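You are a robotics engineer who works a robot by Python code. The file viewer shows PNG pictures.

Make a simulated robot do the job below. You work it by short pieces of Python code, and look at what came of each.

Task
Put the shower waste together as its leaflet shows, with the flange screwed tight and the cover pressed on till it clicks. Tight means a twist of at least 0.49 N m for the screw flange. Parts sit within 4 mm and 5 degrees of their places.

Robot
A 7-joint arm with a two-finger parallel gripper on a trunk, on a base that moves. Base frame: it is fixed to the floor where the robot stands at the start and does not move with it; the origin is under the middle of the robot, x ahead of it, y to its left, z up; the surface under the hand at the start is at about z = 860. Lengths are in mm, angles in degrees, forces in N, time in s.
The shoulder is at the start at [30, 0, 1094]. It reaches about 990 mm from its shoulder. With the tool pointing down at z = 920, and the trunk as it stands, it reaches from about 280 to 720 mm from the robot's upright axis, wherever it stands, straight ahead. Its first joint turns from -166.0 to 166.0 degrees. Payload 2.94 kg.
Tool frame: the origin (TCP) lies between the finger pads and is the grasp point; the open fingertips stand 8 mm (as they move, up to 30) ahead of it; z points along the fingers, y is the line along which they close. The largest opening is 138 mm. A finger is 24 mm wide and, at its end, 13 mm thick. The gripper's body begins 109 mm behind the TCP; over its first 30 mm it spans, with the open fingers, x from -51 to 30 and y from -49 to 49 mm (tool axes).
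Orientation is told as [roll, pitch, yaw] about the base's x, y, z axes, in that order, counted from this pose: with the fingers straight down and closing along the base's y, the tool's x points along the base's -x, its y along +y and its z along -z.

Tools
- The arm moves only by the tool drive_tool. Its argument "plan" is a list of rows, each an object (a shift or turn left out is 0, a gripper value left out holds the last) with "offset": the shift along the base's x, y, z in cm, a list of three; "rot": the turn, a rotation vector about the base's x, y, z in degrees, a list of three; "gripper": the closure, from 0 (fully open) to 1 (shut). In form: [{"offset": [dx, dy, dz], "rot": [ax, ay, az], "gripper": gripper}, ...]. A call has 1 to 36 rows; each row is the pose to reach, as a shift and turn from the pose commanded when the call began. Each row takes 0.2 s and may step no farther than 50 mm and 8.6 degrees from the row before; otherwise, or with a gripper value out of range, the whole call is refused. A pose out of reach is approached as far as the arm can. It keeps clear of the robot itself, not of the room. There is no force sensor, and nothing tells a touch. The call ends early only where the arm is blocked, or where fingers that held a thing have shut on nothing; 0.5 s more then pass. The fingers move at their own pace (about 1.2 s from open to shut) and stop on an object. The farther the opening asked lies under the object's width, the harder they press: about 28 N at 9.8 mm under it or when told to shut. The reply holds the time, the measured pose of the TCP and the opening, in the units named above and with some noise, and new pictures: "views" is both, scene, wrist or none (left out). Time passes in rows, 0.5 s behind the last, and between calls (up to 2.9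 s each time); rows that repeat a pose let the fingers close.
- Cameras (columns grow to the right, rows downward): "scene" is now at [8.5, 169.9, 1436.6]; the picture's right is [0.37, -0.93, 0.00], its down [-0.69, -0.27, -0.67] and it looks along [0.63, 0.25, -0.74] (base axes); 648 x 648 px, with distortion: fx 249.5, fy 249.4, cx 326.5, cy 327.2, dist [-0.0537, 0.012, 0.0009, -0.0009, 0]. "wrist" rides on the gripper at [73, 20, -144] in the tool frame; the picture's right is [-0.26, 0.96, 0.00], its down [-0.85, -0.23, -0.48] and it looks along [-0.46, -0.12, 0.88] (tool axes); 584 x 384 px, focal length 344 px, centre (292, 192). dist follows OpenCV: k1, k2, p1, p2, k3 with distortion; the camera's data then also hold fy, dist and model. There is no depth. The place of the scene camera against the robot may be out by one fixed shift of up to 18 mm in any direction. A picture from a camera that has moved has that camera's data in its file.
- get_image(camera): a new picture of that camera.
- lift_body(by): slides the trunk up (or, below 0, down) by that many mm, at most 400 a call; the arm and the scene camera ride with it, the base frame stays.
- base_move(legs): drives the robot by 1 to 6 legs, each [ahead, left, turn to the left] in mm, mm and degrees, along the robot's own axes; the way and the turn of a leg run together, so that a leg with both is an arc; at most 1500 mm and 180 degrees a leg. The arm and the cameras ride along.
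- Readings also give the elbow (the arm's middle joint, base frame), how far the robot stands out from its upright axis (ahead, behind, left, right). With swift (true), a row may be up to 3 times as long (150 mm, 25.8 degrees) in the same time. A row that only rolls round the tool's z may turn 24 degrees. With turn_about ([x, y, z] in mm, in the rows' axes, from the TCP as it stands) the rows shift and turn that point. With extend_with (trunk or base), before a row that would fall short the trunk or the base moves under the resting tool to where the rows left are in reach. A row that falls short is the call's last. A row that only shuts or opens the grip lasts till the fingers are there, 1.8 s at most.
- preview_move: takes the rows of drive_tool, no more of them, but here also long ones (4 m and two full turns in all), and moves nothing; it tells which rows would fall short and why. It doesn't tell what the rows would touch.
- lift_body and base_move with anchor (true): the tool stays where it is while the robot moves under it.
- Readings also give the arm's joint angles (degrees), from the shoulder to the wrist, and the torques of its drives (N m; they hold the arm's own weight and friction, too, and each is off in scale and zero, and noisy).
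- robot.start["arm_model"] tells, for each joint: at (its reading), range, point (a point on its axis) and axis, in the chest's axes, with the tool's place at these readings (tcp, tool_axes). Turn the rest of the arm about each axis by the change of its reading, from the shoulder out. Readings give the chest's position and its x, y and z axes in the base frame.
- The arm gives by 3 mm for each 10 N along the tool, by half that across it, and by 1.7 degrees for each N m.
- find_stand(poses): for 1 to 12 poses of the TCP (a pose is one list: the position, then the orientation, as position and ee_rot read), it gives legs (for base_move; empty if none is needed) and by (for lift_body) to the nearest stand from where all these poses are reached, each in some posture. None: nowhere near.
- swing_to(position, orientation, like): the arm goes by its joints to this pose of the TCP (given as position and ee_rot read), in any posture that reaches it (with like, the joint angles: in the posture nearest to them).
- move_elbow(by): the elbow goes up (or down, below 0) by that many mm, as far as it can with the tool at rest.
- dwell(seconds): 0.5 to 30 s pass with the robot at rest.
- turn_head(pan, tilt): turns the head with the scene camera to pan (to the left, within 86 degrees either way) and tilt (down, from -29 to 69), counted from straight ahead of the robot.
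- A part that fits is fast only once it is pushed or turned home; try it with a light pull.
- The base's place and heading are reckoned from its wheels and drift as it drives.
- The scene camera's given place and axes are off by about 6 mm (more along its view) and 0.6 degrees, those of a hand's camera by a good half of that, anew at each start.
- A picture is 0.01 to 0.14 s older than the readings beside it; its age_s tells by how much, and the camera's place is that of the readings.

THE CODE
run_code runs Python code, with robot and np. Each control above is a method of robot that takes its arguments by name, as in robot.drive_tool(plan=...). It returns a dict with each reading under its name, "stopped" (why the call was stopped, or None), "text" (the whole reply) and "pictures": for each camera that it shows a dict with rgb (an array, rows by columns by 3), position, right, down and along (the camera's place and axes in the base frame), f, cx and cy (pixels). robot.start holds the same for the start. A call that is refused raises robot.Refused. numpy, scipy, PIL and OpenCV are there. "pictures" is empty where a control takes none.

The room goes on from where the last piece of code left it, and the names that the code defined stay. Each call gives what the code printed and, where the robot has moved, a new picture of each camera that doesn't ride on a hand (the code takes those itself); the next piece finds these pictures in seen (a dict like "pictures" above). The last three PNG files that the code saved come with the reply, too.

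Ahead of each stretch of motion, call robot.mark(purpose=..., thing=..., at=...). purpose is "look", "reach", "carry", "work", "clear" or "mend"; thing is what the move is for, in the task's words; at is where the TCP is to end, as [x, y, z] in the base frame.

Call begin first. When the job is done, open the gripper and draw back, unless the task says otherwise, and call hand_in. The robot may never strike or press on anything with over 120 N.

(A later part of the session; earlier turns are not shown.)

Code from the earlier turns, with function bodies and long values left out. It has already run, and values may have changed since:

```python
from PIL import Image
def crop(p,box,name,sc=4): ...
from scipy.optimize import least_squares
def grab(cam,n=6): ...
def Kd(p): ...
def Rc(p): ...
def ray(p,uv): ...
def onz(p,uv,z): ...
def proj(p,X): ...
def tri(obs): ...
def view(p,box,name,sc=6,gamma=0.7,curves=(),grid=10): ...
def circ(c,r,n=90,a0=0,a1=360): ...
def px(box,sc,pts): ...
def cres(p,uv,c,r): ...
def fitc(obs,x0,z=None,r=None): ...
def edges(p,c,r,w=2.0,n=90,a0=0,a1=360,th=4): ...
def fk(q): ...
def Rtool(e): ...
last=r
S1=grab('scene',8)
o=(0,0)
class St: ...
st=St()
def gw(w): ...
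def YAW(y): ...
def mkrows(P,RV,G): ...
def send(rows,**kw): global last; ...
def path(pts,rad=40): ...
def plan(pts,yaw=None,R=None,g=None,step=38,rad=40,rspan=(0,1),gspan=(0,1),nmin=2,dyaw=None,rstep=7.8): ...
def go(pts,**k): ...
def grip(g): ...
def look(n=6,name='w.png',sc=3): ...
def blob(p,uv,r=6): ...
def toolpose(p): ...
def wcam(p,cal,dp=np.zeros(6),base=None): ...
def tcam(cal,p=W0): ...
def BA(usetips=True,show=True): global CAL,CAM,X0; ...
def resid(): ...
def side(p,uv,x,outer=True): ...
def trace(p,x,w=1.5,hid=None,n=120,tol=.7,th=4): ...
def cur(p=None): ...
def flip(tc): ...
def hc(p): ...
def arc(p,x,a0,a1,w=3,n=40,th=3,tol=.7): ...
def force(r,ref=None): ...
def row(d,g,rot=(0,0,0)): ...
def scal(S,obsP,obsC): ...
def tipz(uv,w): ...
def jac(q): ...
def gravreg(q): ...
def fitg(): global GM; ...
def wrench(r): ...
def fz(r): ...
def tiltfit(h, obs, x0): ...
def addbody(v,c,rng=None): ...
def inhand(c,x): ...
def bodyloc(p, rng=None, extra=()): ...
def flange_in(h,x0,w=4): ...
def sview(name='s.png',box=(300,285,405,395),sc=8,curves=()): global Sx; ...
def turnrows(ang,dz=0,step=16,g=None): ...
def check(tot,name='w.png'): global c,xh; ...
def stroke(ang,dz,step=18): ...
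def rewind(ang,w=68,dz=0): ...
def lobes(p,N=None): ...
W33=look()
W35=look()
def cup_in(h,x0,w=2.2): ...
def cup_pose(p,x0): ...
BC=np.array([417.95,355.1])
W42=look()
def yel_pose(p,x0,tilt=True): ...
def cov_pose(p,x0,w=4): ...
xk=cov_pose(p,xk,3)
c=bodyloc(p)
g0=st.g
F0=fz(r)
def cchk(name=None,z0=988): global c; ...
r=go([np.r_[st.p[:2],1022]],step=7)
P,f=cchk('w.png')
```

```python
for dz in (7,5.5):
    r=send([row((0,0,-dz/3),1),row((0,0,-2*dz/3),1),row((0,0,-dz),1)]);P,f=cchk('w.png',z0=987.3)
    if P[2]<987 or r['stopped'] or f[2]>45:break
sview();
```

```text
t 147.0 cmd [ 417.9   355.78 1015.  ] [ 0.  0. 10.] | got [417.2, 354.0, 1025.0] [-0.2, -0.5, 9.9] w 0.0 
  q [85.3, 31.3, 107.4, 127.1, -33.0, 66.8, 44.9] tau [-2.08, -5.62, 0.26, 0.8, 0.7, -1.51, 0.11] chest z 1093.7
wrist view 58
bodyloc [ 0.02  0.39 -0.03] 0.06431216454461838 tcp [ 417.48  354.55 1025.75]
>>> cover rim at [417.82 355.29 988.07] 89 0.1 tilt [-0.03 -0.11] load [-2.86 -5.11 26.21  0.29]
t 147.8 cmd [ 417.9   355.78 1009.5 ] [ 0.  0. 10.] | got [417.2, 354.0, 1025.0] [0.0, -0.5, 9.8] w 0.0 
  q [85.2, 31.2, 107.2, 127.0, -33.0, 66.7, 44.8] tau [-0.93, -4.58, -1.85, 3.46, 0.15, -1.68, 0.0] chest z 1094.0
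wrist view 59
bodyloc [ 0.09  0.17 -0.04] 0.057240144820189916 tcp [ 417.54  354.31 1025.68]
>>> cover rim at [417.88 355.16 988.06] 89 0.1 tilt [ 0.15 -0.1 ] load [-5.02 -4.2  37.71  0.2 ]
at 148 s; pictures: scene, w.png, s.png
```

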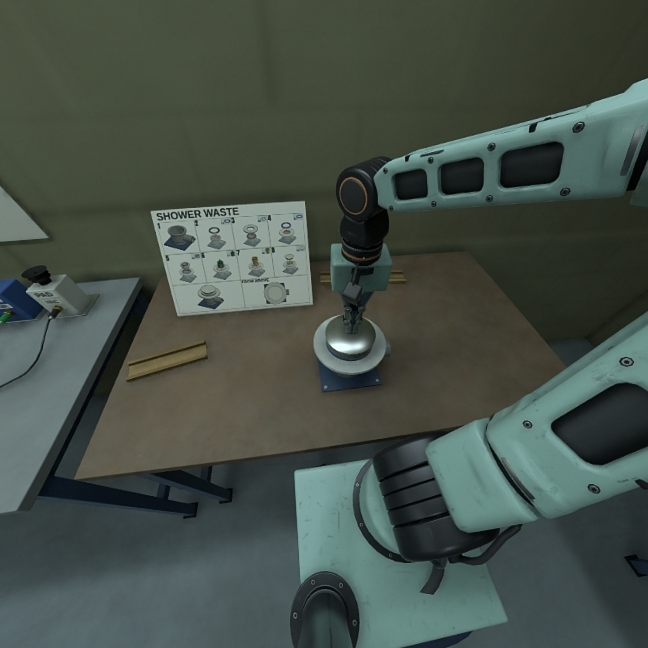

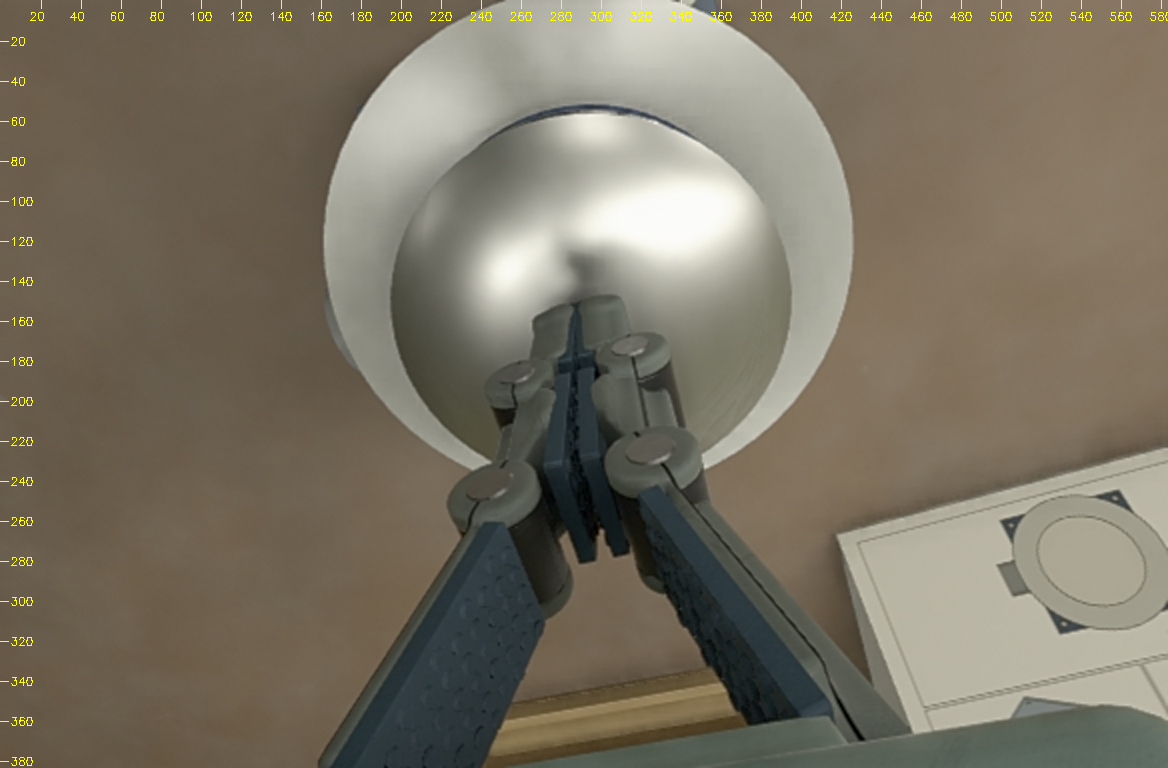

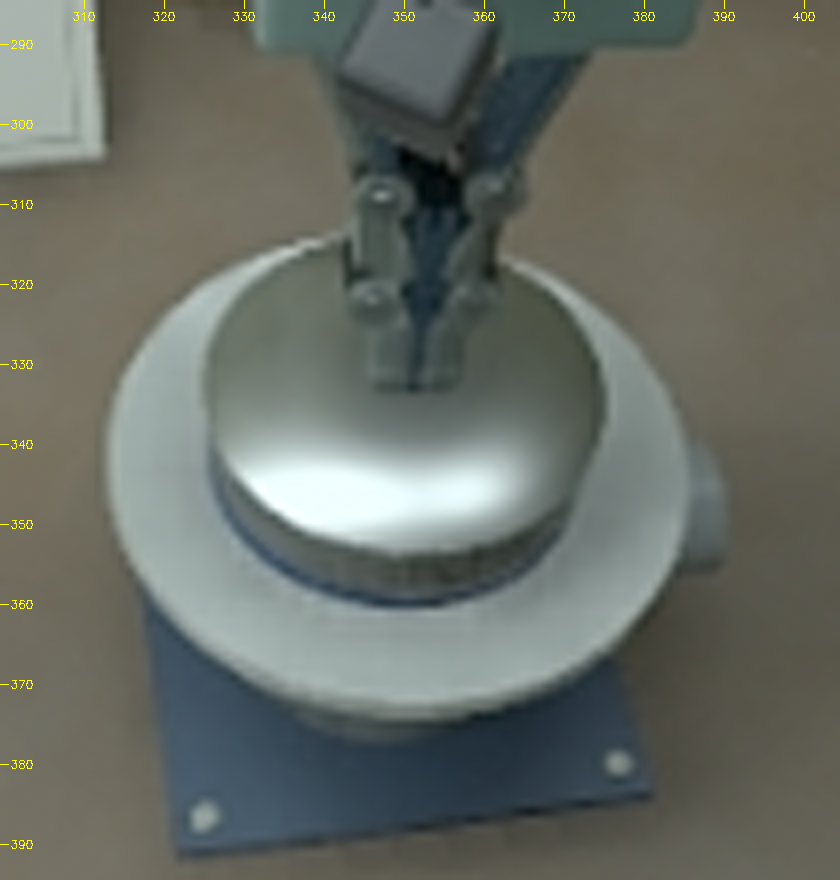

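```python
view(W33,(460,138,584,236),'a.png',12,gamma=1)
view(W35,(398,210,508,306),'b.png',12,gamma=1)
view(W42,(530,275,584,335),'c.png',12,gamma=1);
```

```text
at 148 s; pictures: a.png, b.png, c.png
```

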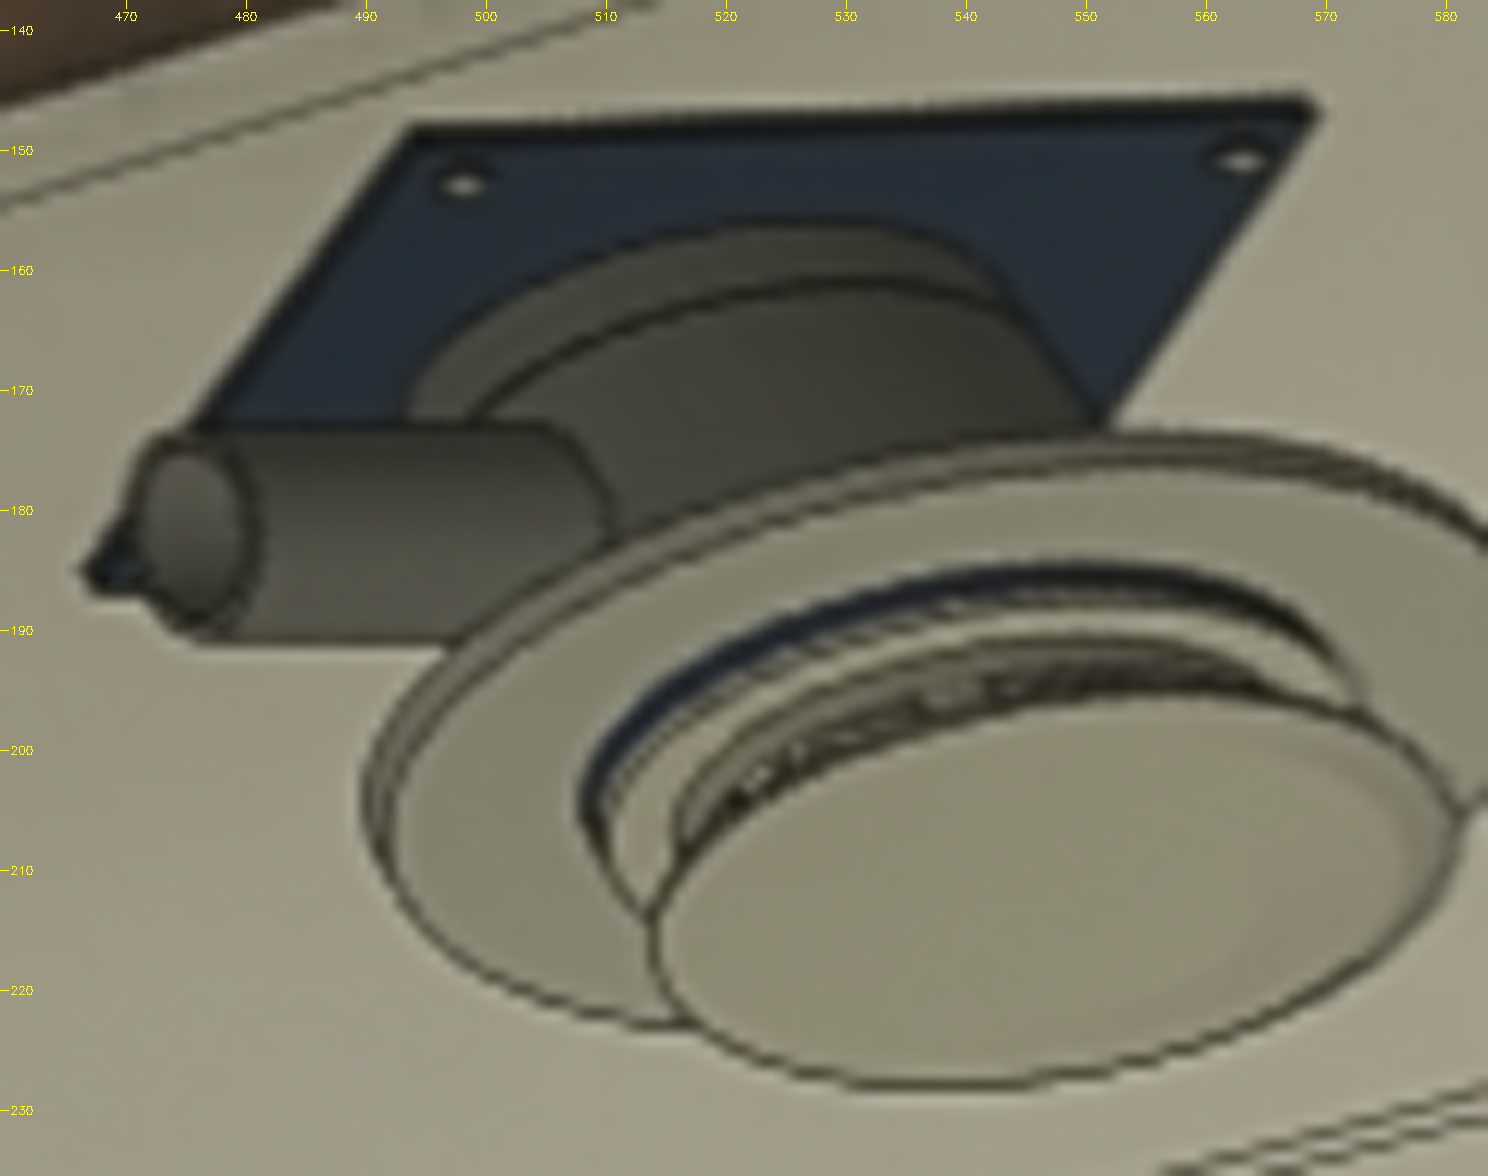

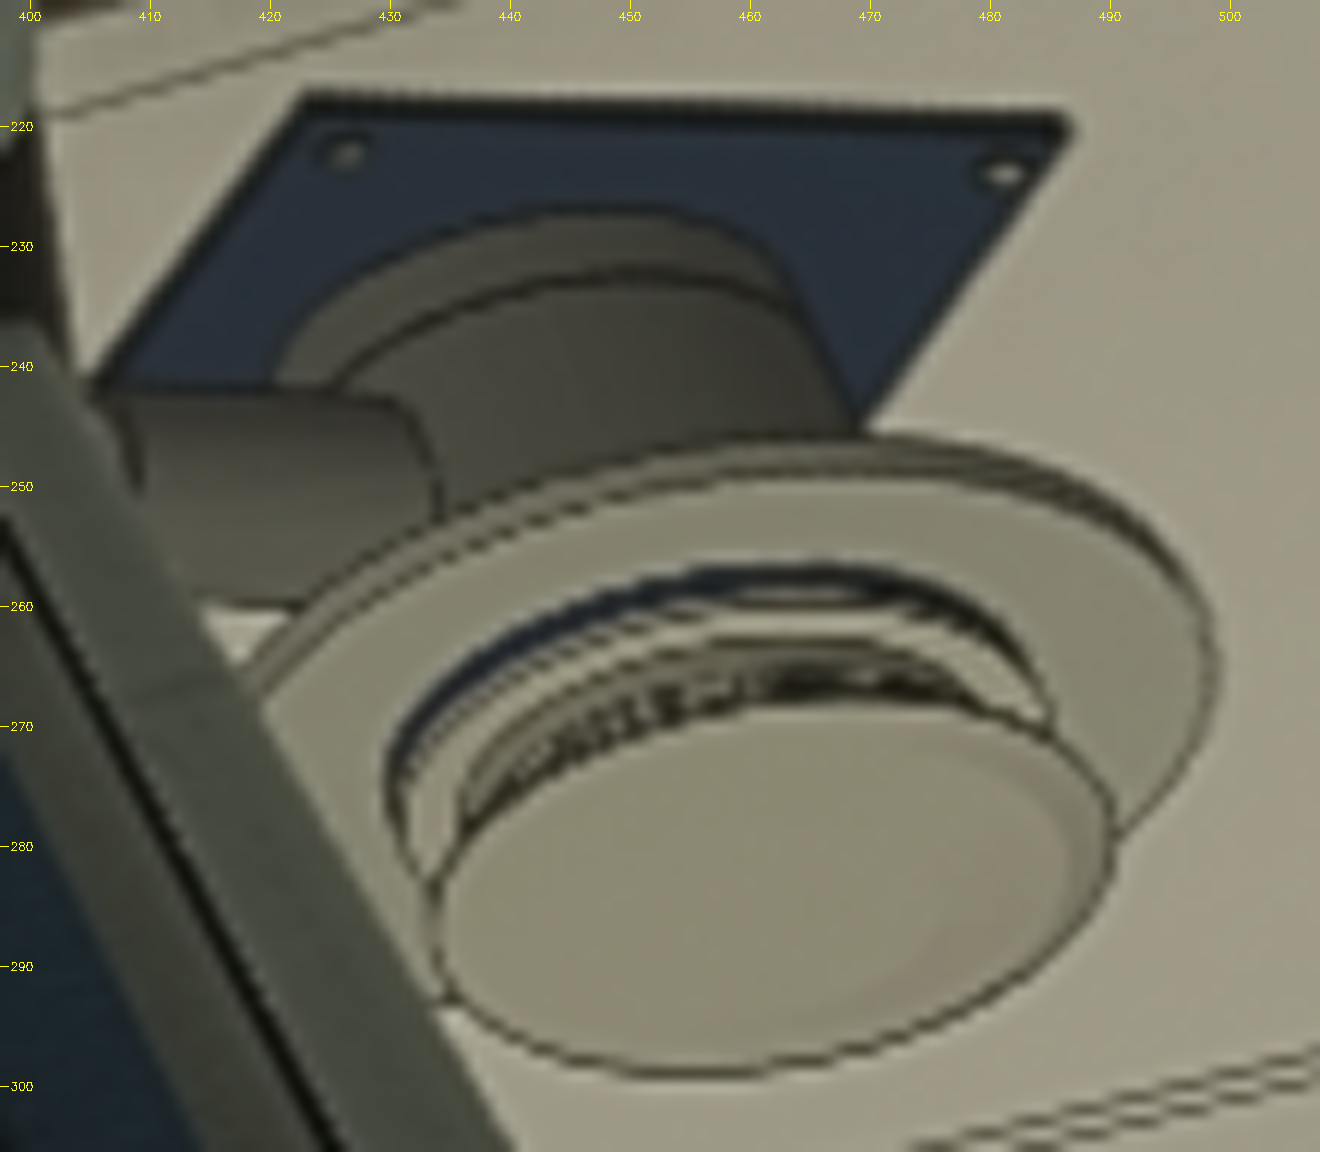

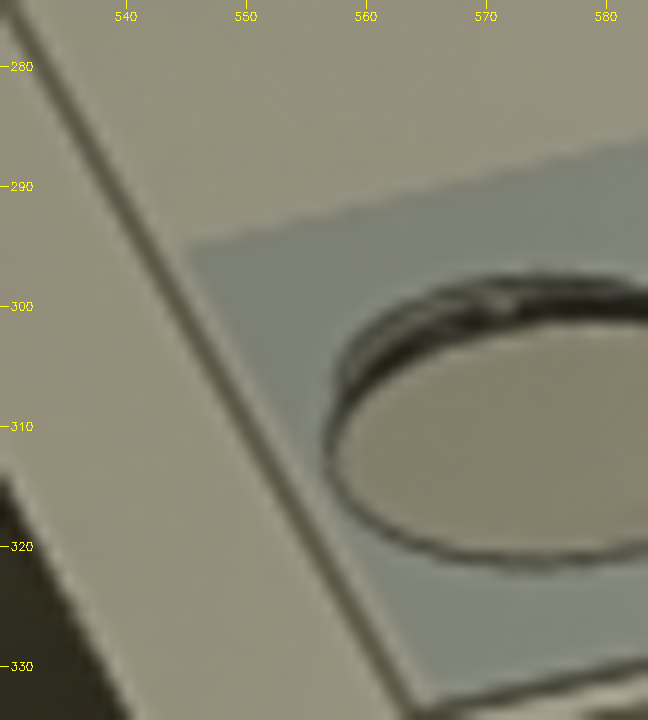

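```python
pc=onz(CAM[8],px(o,3,[(513,167),(1198,473)]),864.5);hs=np.linalg.norm(pc[0]-pc[1])/2/np.sqrt(2);print('half plate',hs)
def leaf(org,pts,circs,rim):
    T=np.radians(np.arange(0,360,.25))
    def P(x,X):
        M=np.r_[x[:11],1].reshape(3,4);X=np.atleast_2d(X).astype(float)-[0,0,930];q=np.c_[X/100,np.ones(len(X))]@M.T;return q[:,:2]/q[:,2:]
    def cd(x,uv,r,z):
        Q=P(x,np.c_[r*np.cos(T),r*np.sin(T),np.full(len(T),z)]);uv=np.array(uv,float);i=((Q[None]-uv[:,None])**2).sum(2).argmin(1);t=Q[(i+1)%len(T)]-Q[i-1];t/=np.linalg.norm(t,axis=1)[:,None];e=uv-Q[i];return e[:,0]*t[:,1]-e[:,1]*t[:,0]
    Xs=np.array([a for a,b in pts]+[org[0]],float);Us=np.array([b for a,b in pts]+[org[1]],float)
    A=np.linalg.lstsq(np.c_[(Xs-[0,0,930])/100,np.ones(len(Xs))],Us,rcond=None)[0].T
    x0=np.r_[A.ravel(),0,0,0,987,46]
    def f(x):
        return np.concatenate([(P(x,Xs[:-1])-Us[:-1]).ravel()]+[cd(x,uv,r or x[12],z) for uv,r,z in circs]+[cd(x,rim,57,x[11])])
    s=least_squares(f,x0,loss='soft_l1',f_scale=3,x_scale='jac');sd=np.sqrt(np.diag(np.linalg.inv(s.jac.T@s.jac)))*np.sqrt(np.mean(s.fun**2))
    print('drawn rim z',s.x[11],'+-',sd[11],'rms',np.sqrt(np.mean(s.fun**2)),s.fun[-len(rim):].round(0))
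pts=[((-65.2,-65.2,866.9),(464,184)),((-65.2,65.2,866.9),(1241,160)),((-hs,-hs,864.5),(418,143)),((-hs,hs,864.5),(1318,115)),((hs,-hs,864.5),(92,587))]
circs=[([(388,830),(420,720),(560,595),(800,502),(1000,468),(1150,461),(1350,485),(430,930),(560,1005),(660,1025),(1480,800)],85.06,956.9),([(583,800),(700,670),(900,588),(1080,565),(1250,590)],55,956.9),([(612,850),(640,905),(1360,690),(1080,602)],55.08,965.8),([(405,415),(500,300),(660,235),(810,217),(950,240)],None,864.5)]
rim=[(653,945),(690,855),(820,775),(1000,712),(1170,690),(1350,718),(1460,820),(690,1015),(1420,915),(1270,1015),(1100,1070),(930,1088),(770,1060)]
leaf(((0,0,956.9),(965,740)),pts,circs,rim);leaf(((0,0,956.9),(965,740)),pts,circs,rim[:8])
```

```text
half plate 74.5232980779502
drawn rim z 988.6042214077607 +- 0.9397728487598487 rms 4.7335476904506395 [-3. -6.  5.  2. -1.  0. -2.  1.  1.  2. -1. -4.  0.]
drawn rim z 988.6042722144347 +- 1.2907545832255596 rms 4.918430510206166 [-3. -6.  5.  2. -1.  0. -1.  0.]
at 148 s; pictures: none, as the robot has not moved
```

```python
robot.mark(purpose='reach',thing='cover',at=[418,355,998])
r=send([row((0,0,9),1),row((0,0,20),1),row((0,0,27),gw(30)),row((0,0,27),gw(127))])
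r=go([[417.9,355.9,998.5]],step=14);F0=fz(r)
robot.mark(purpose='work',thing='cover',at=[418,355,1000])
r=grip(gw(108.5));P0,f=cchk()
r=send([row((0,0,1.3),st.g),row((0,0,2.6),st.g)]);P,f=cchk('w.png')
```

```text
t 149.7 cmd [ 417.9   355.78 1036.5 ] [ 0.  0. 10.] | got [418.0, 353.9, 1035.3] [0.0, 0.1, 9.9] w 127.1 
  q [86.2, 31.4, 108.9, 125.7, -32.0, 69.0, 44.2] tau [-0.31, -6.43, 4.07, -4.66, 0.04, -0.01, 0.0] chest z 1094.4
t 151.0 cmd [417.9 355.9 998.5] [ 0.  0. 10.] | got [417.7, 355.5, 998.4] [0.0, 0.1, 9.9] w 127.1 
  q [81.9, 31.1, 102.1, 129.3, -34.7, 62.9, 45.7] tau [0.52, -6.26, 4.77, -4.13, -0.02, -0.04, -0.06] chest z 1094.4
t 152.0 cmd [417.9 355.9 998.5] [ 0.  0. 10.] | got [419.3, 355.1, 998.0] [0.1, 0.0, 9.9] w 113.5 
  q [82.0, 31.2, 102.3, 129.3, -34.6, 62.9, 45.7] tau [0.96, -6.22, 3.66, -4.16, -0.45, 0.44, -0.02] chest z 1094.4
wrist view 60
bodyloc [-0.42  0.11  0.69] 0.058429882451679585 tcp [418.25 355.19 999.06]
>>> cover rim at [417.86 355.13 988.09] 103 0.11 tilt [-0.03 -0.02] load [-0.84  2.7   0.54  0.06]
t 152.5 cmd [ 417.9  355.9 1001.1] [ 0.  0. 10.] | got [419.3, 355.1, 998.0] [0.1, 0.0, 9.9] w 113.5 
  q [82.1, 31.2, 102.4, 129.3, -34.6, 62.9, 45.6] tau [1.5, -7.06, 4.21, -4.93, -0.62, 0.79, 0.0] chest z 1094.3
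wrist view 61
bodyloc [-0.44  0.1   0.67] 0.057590659632421985 tcp [418.25 355.17 999.08]
>>> cover rim at [417.87 355.13 988.08] 101 0.08 tilt [ 0.02 -0.  ] load [-0.37  4.04 -3.87  0.05]
at 153 s; pictures: scene, w.png
```

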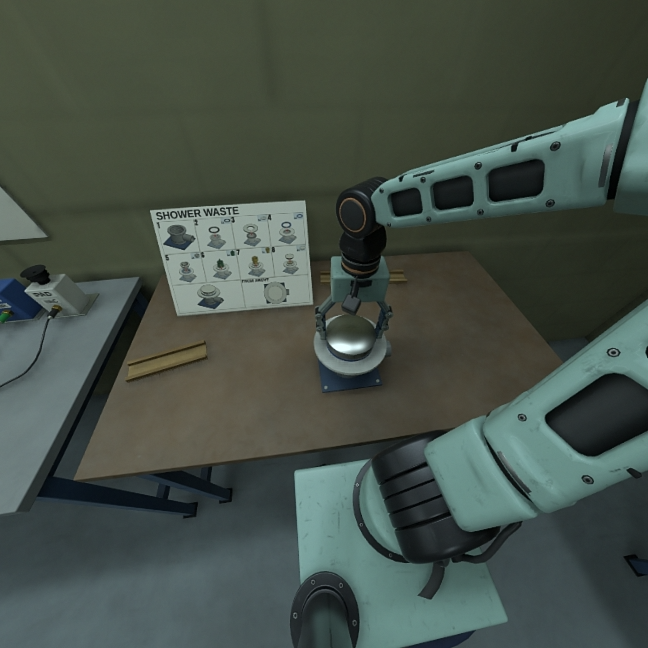

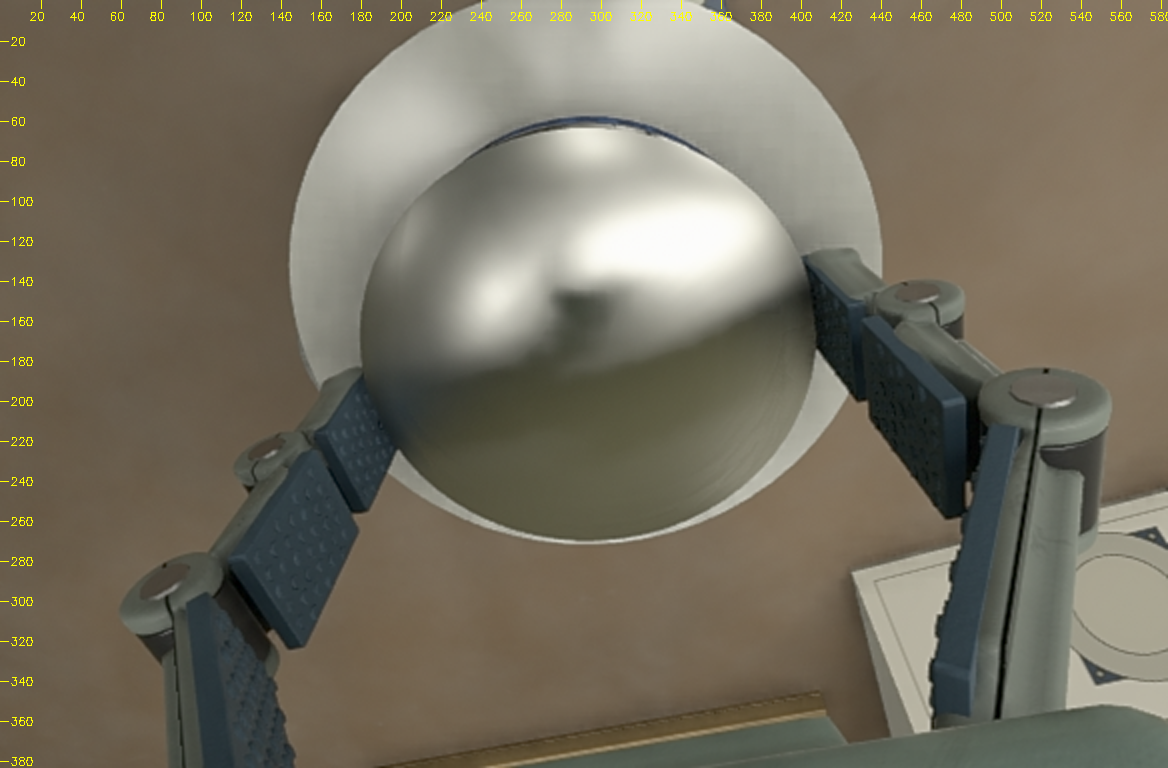

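```python
r=send([row((0,.4,1.6),st.g)]);P,f=cchk()
if abs(P[2]-988.05)<.3 and f[2]<-5:
    robot.mark(purpose='clear',thing='cover',at=[410,355,1110])
    g0=st.g
    send([row((0,0,-3.5),g0),row((0,0,-3.5),0.0),row((0,0,6),0),row((0,0,28),0),row((-2,0,58),0),row((-5,0,86),0),row((-7,0,102),0),row((-8,0,108),0)])
    P,f=cchk('w.png');sview()
    S=grab('scene',6);a=view(S1,(110,190,440,420),None,3,grid=0);b=view(S,(110,190,440,420),None,3,grid=0);Image.fromarray(np.hstack([a,b])).save('c.png')
```

```text
t 152.9 cmd [ 417.9  356.3 1002.7] [ 0.  0. 10.] | got [419.3, 355.1, 998.0] [0.1, 0.1, 9.9] w 113.5 
  q [82.1, 31.2, 102.5, 129.3, -34.6, 63.0, 45.7] tau [0.75, -8.01, 5.45, -6.01, -0.16, 0.73, -0.03] chest z 1094.2
wrist view 62
bodyloc [-0.4   0.11  0.68] 0.060112344993909675 tcp [418.28 355.21 999.11]
>>> cover rim at [417.86 355.14 988.09] 102 0.09 tilt [-0.   -0.01] load [ 0.98  2.73 -9.27  0.04]
t 155.4 cmd [ 409.9  356.3 1110.7] [ 0.  0. 10.] | got [410.6, 356.7, 1109.0] [0.1, -0.1, 10.0] w 137.9 
  q [91.1, 32.8, 120.0, 117.8, -28.4, 81.2, 43.9] tau [-0.5, -5.8, 4.12, -5.31, 0.09, 0.11, 0.02] chest z 1094.4
wrist view 63
bodyloc [ 0.12 -0.35  0.53] 0.04966146794372352 tcp [ 410.8   356.01 1110.13]
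>>> cover rim at [417.85 355.21 987.79] 113 0.07 tilt [-0.01 -0.24] load [ 0.14  0.53 -0.06  0.12]
at 155 s; pictures: scene, w.png, s.png, c.png
```

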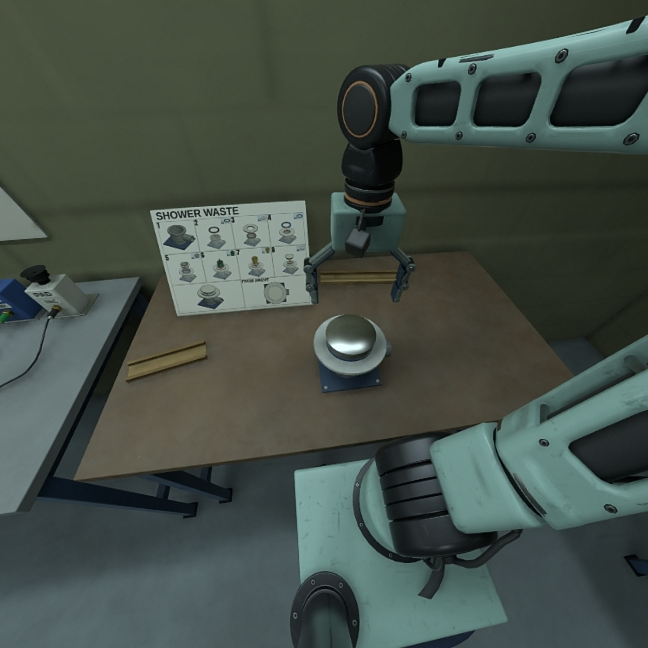

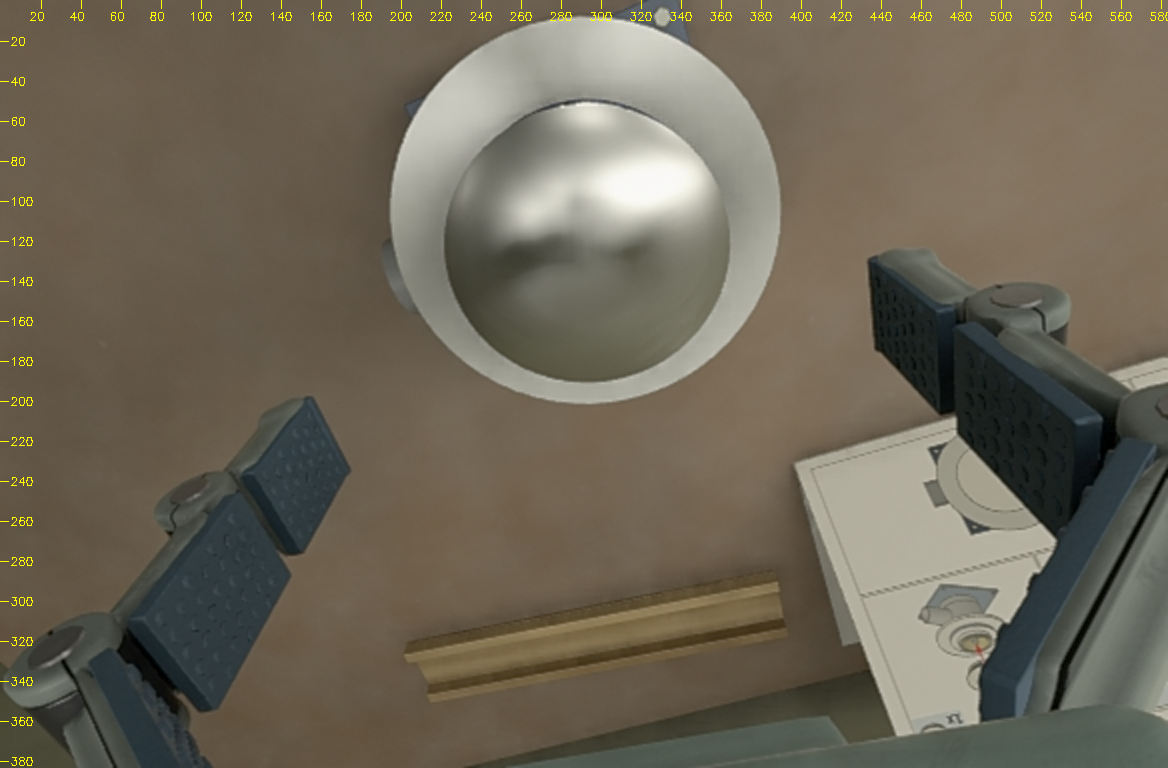

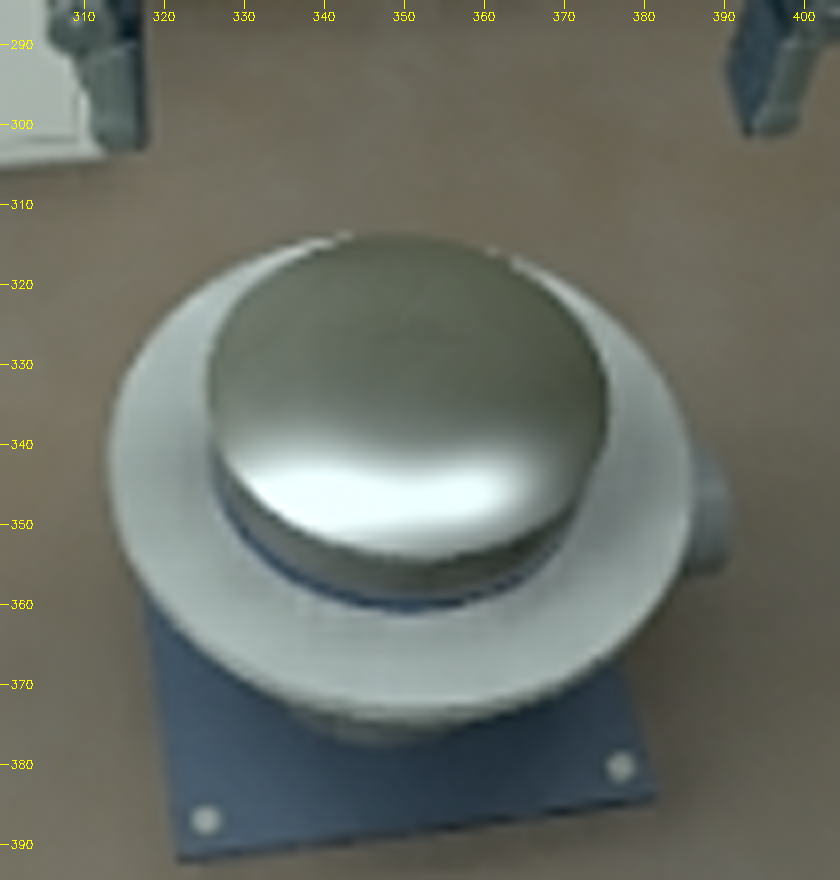

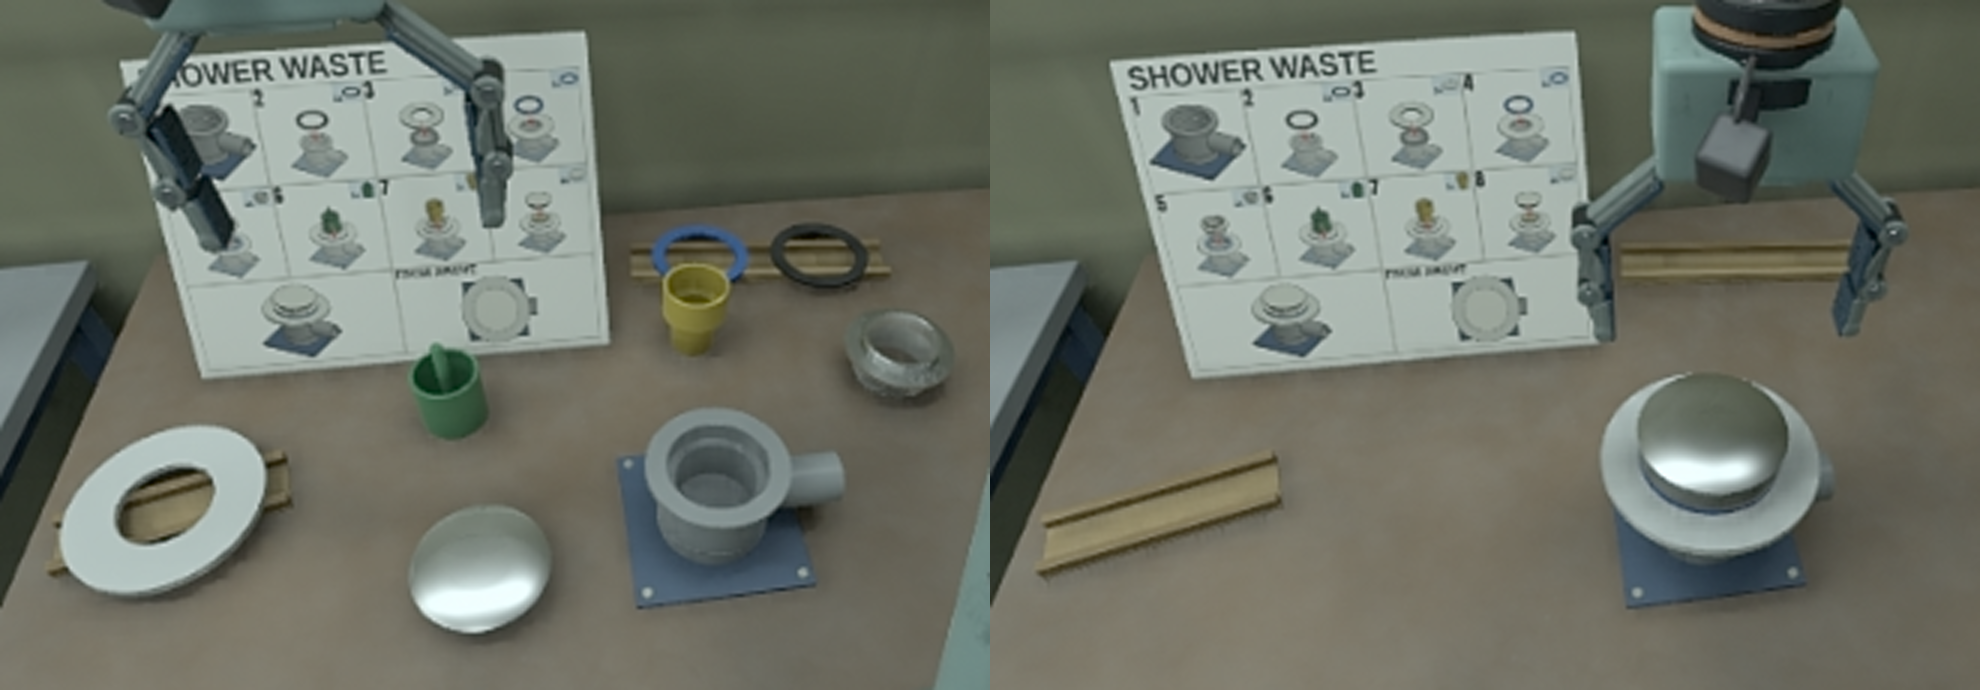

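Request:
hand_in()

```text
Handed in.
```

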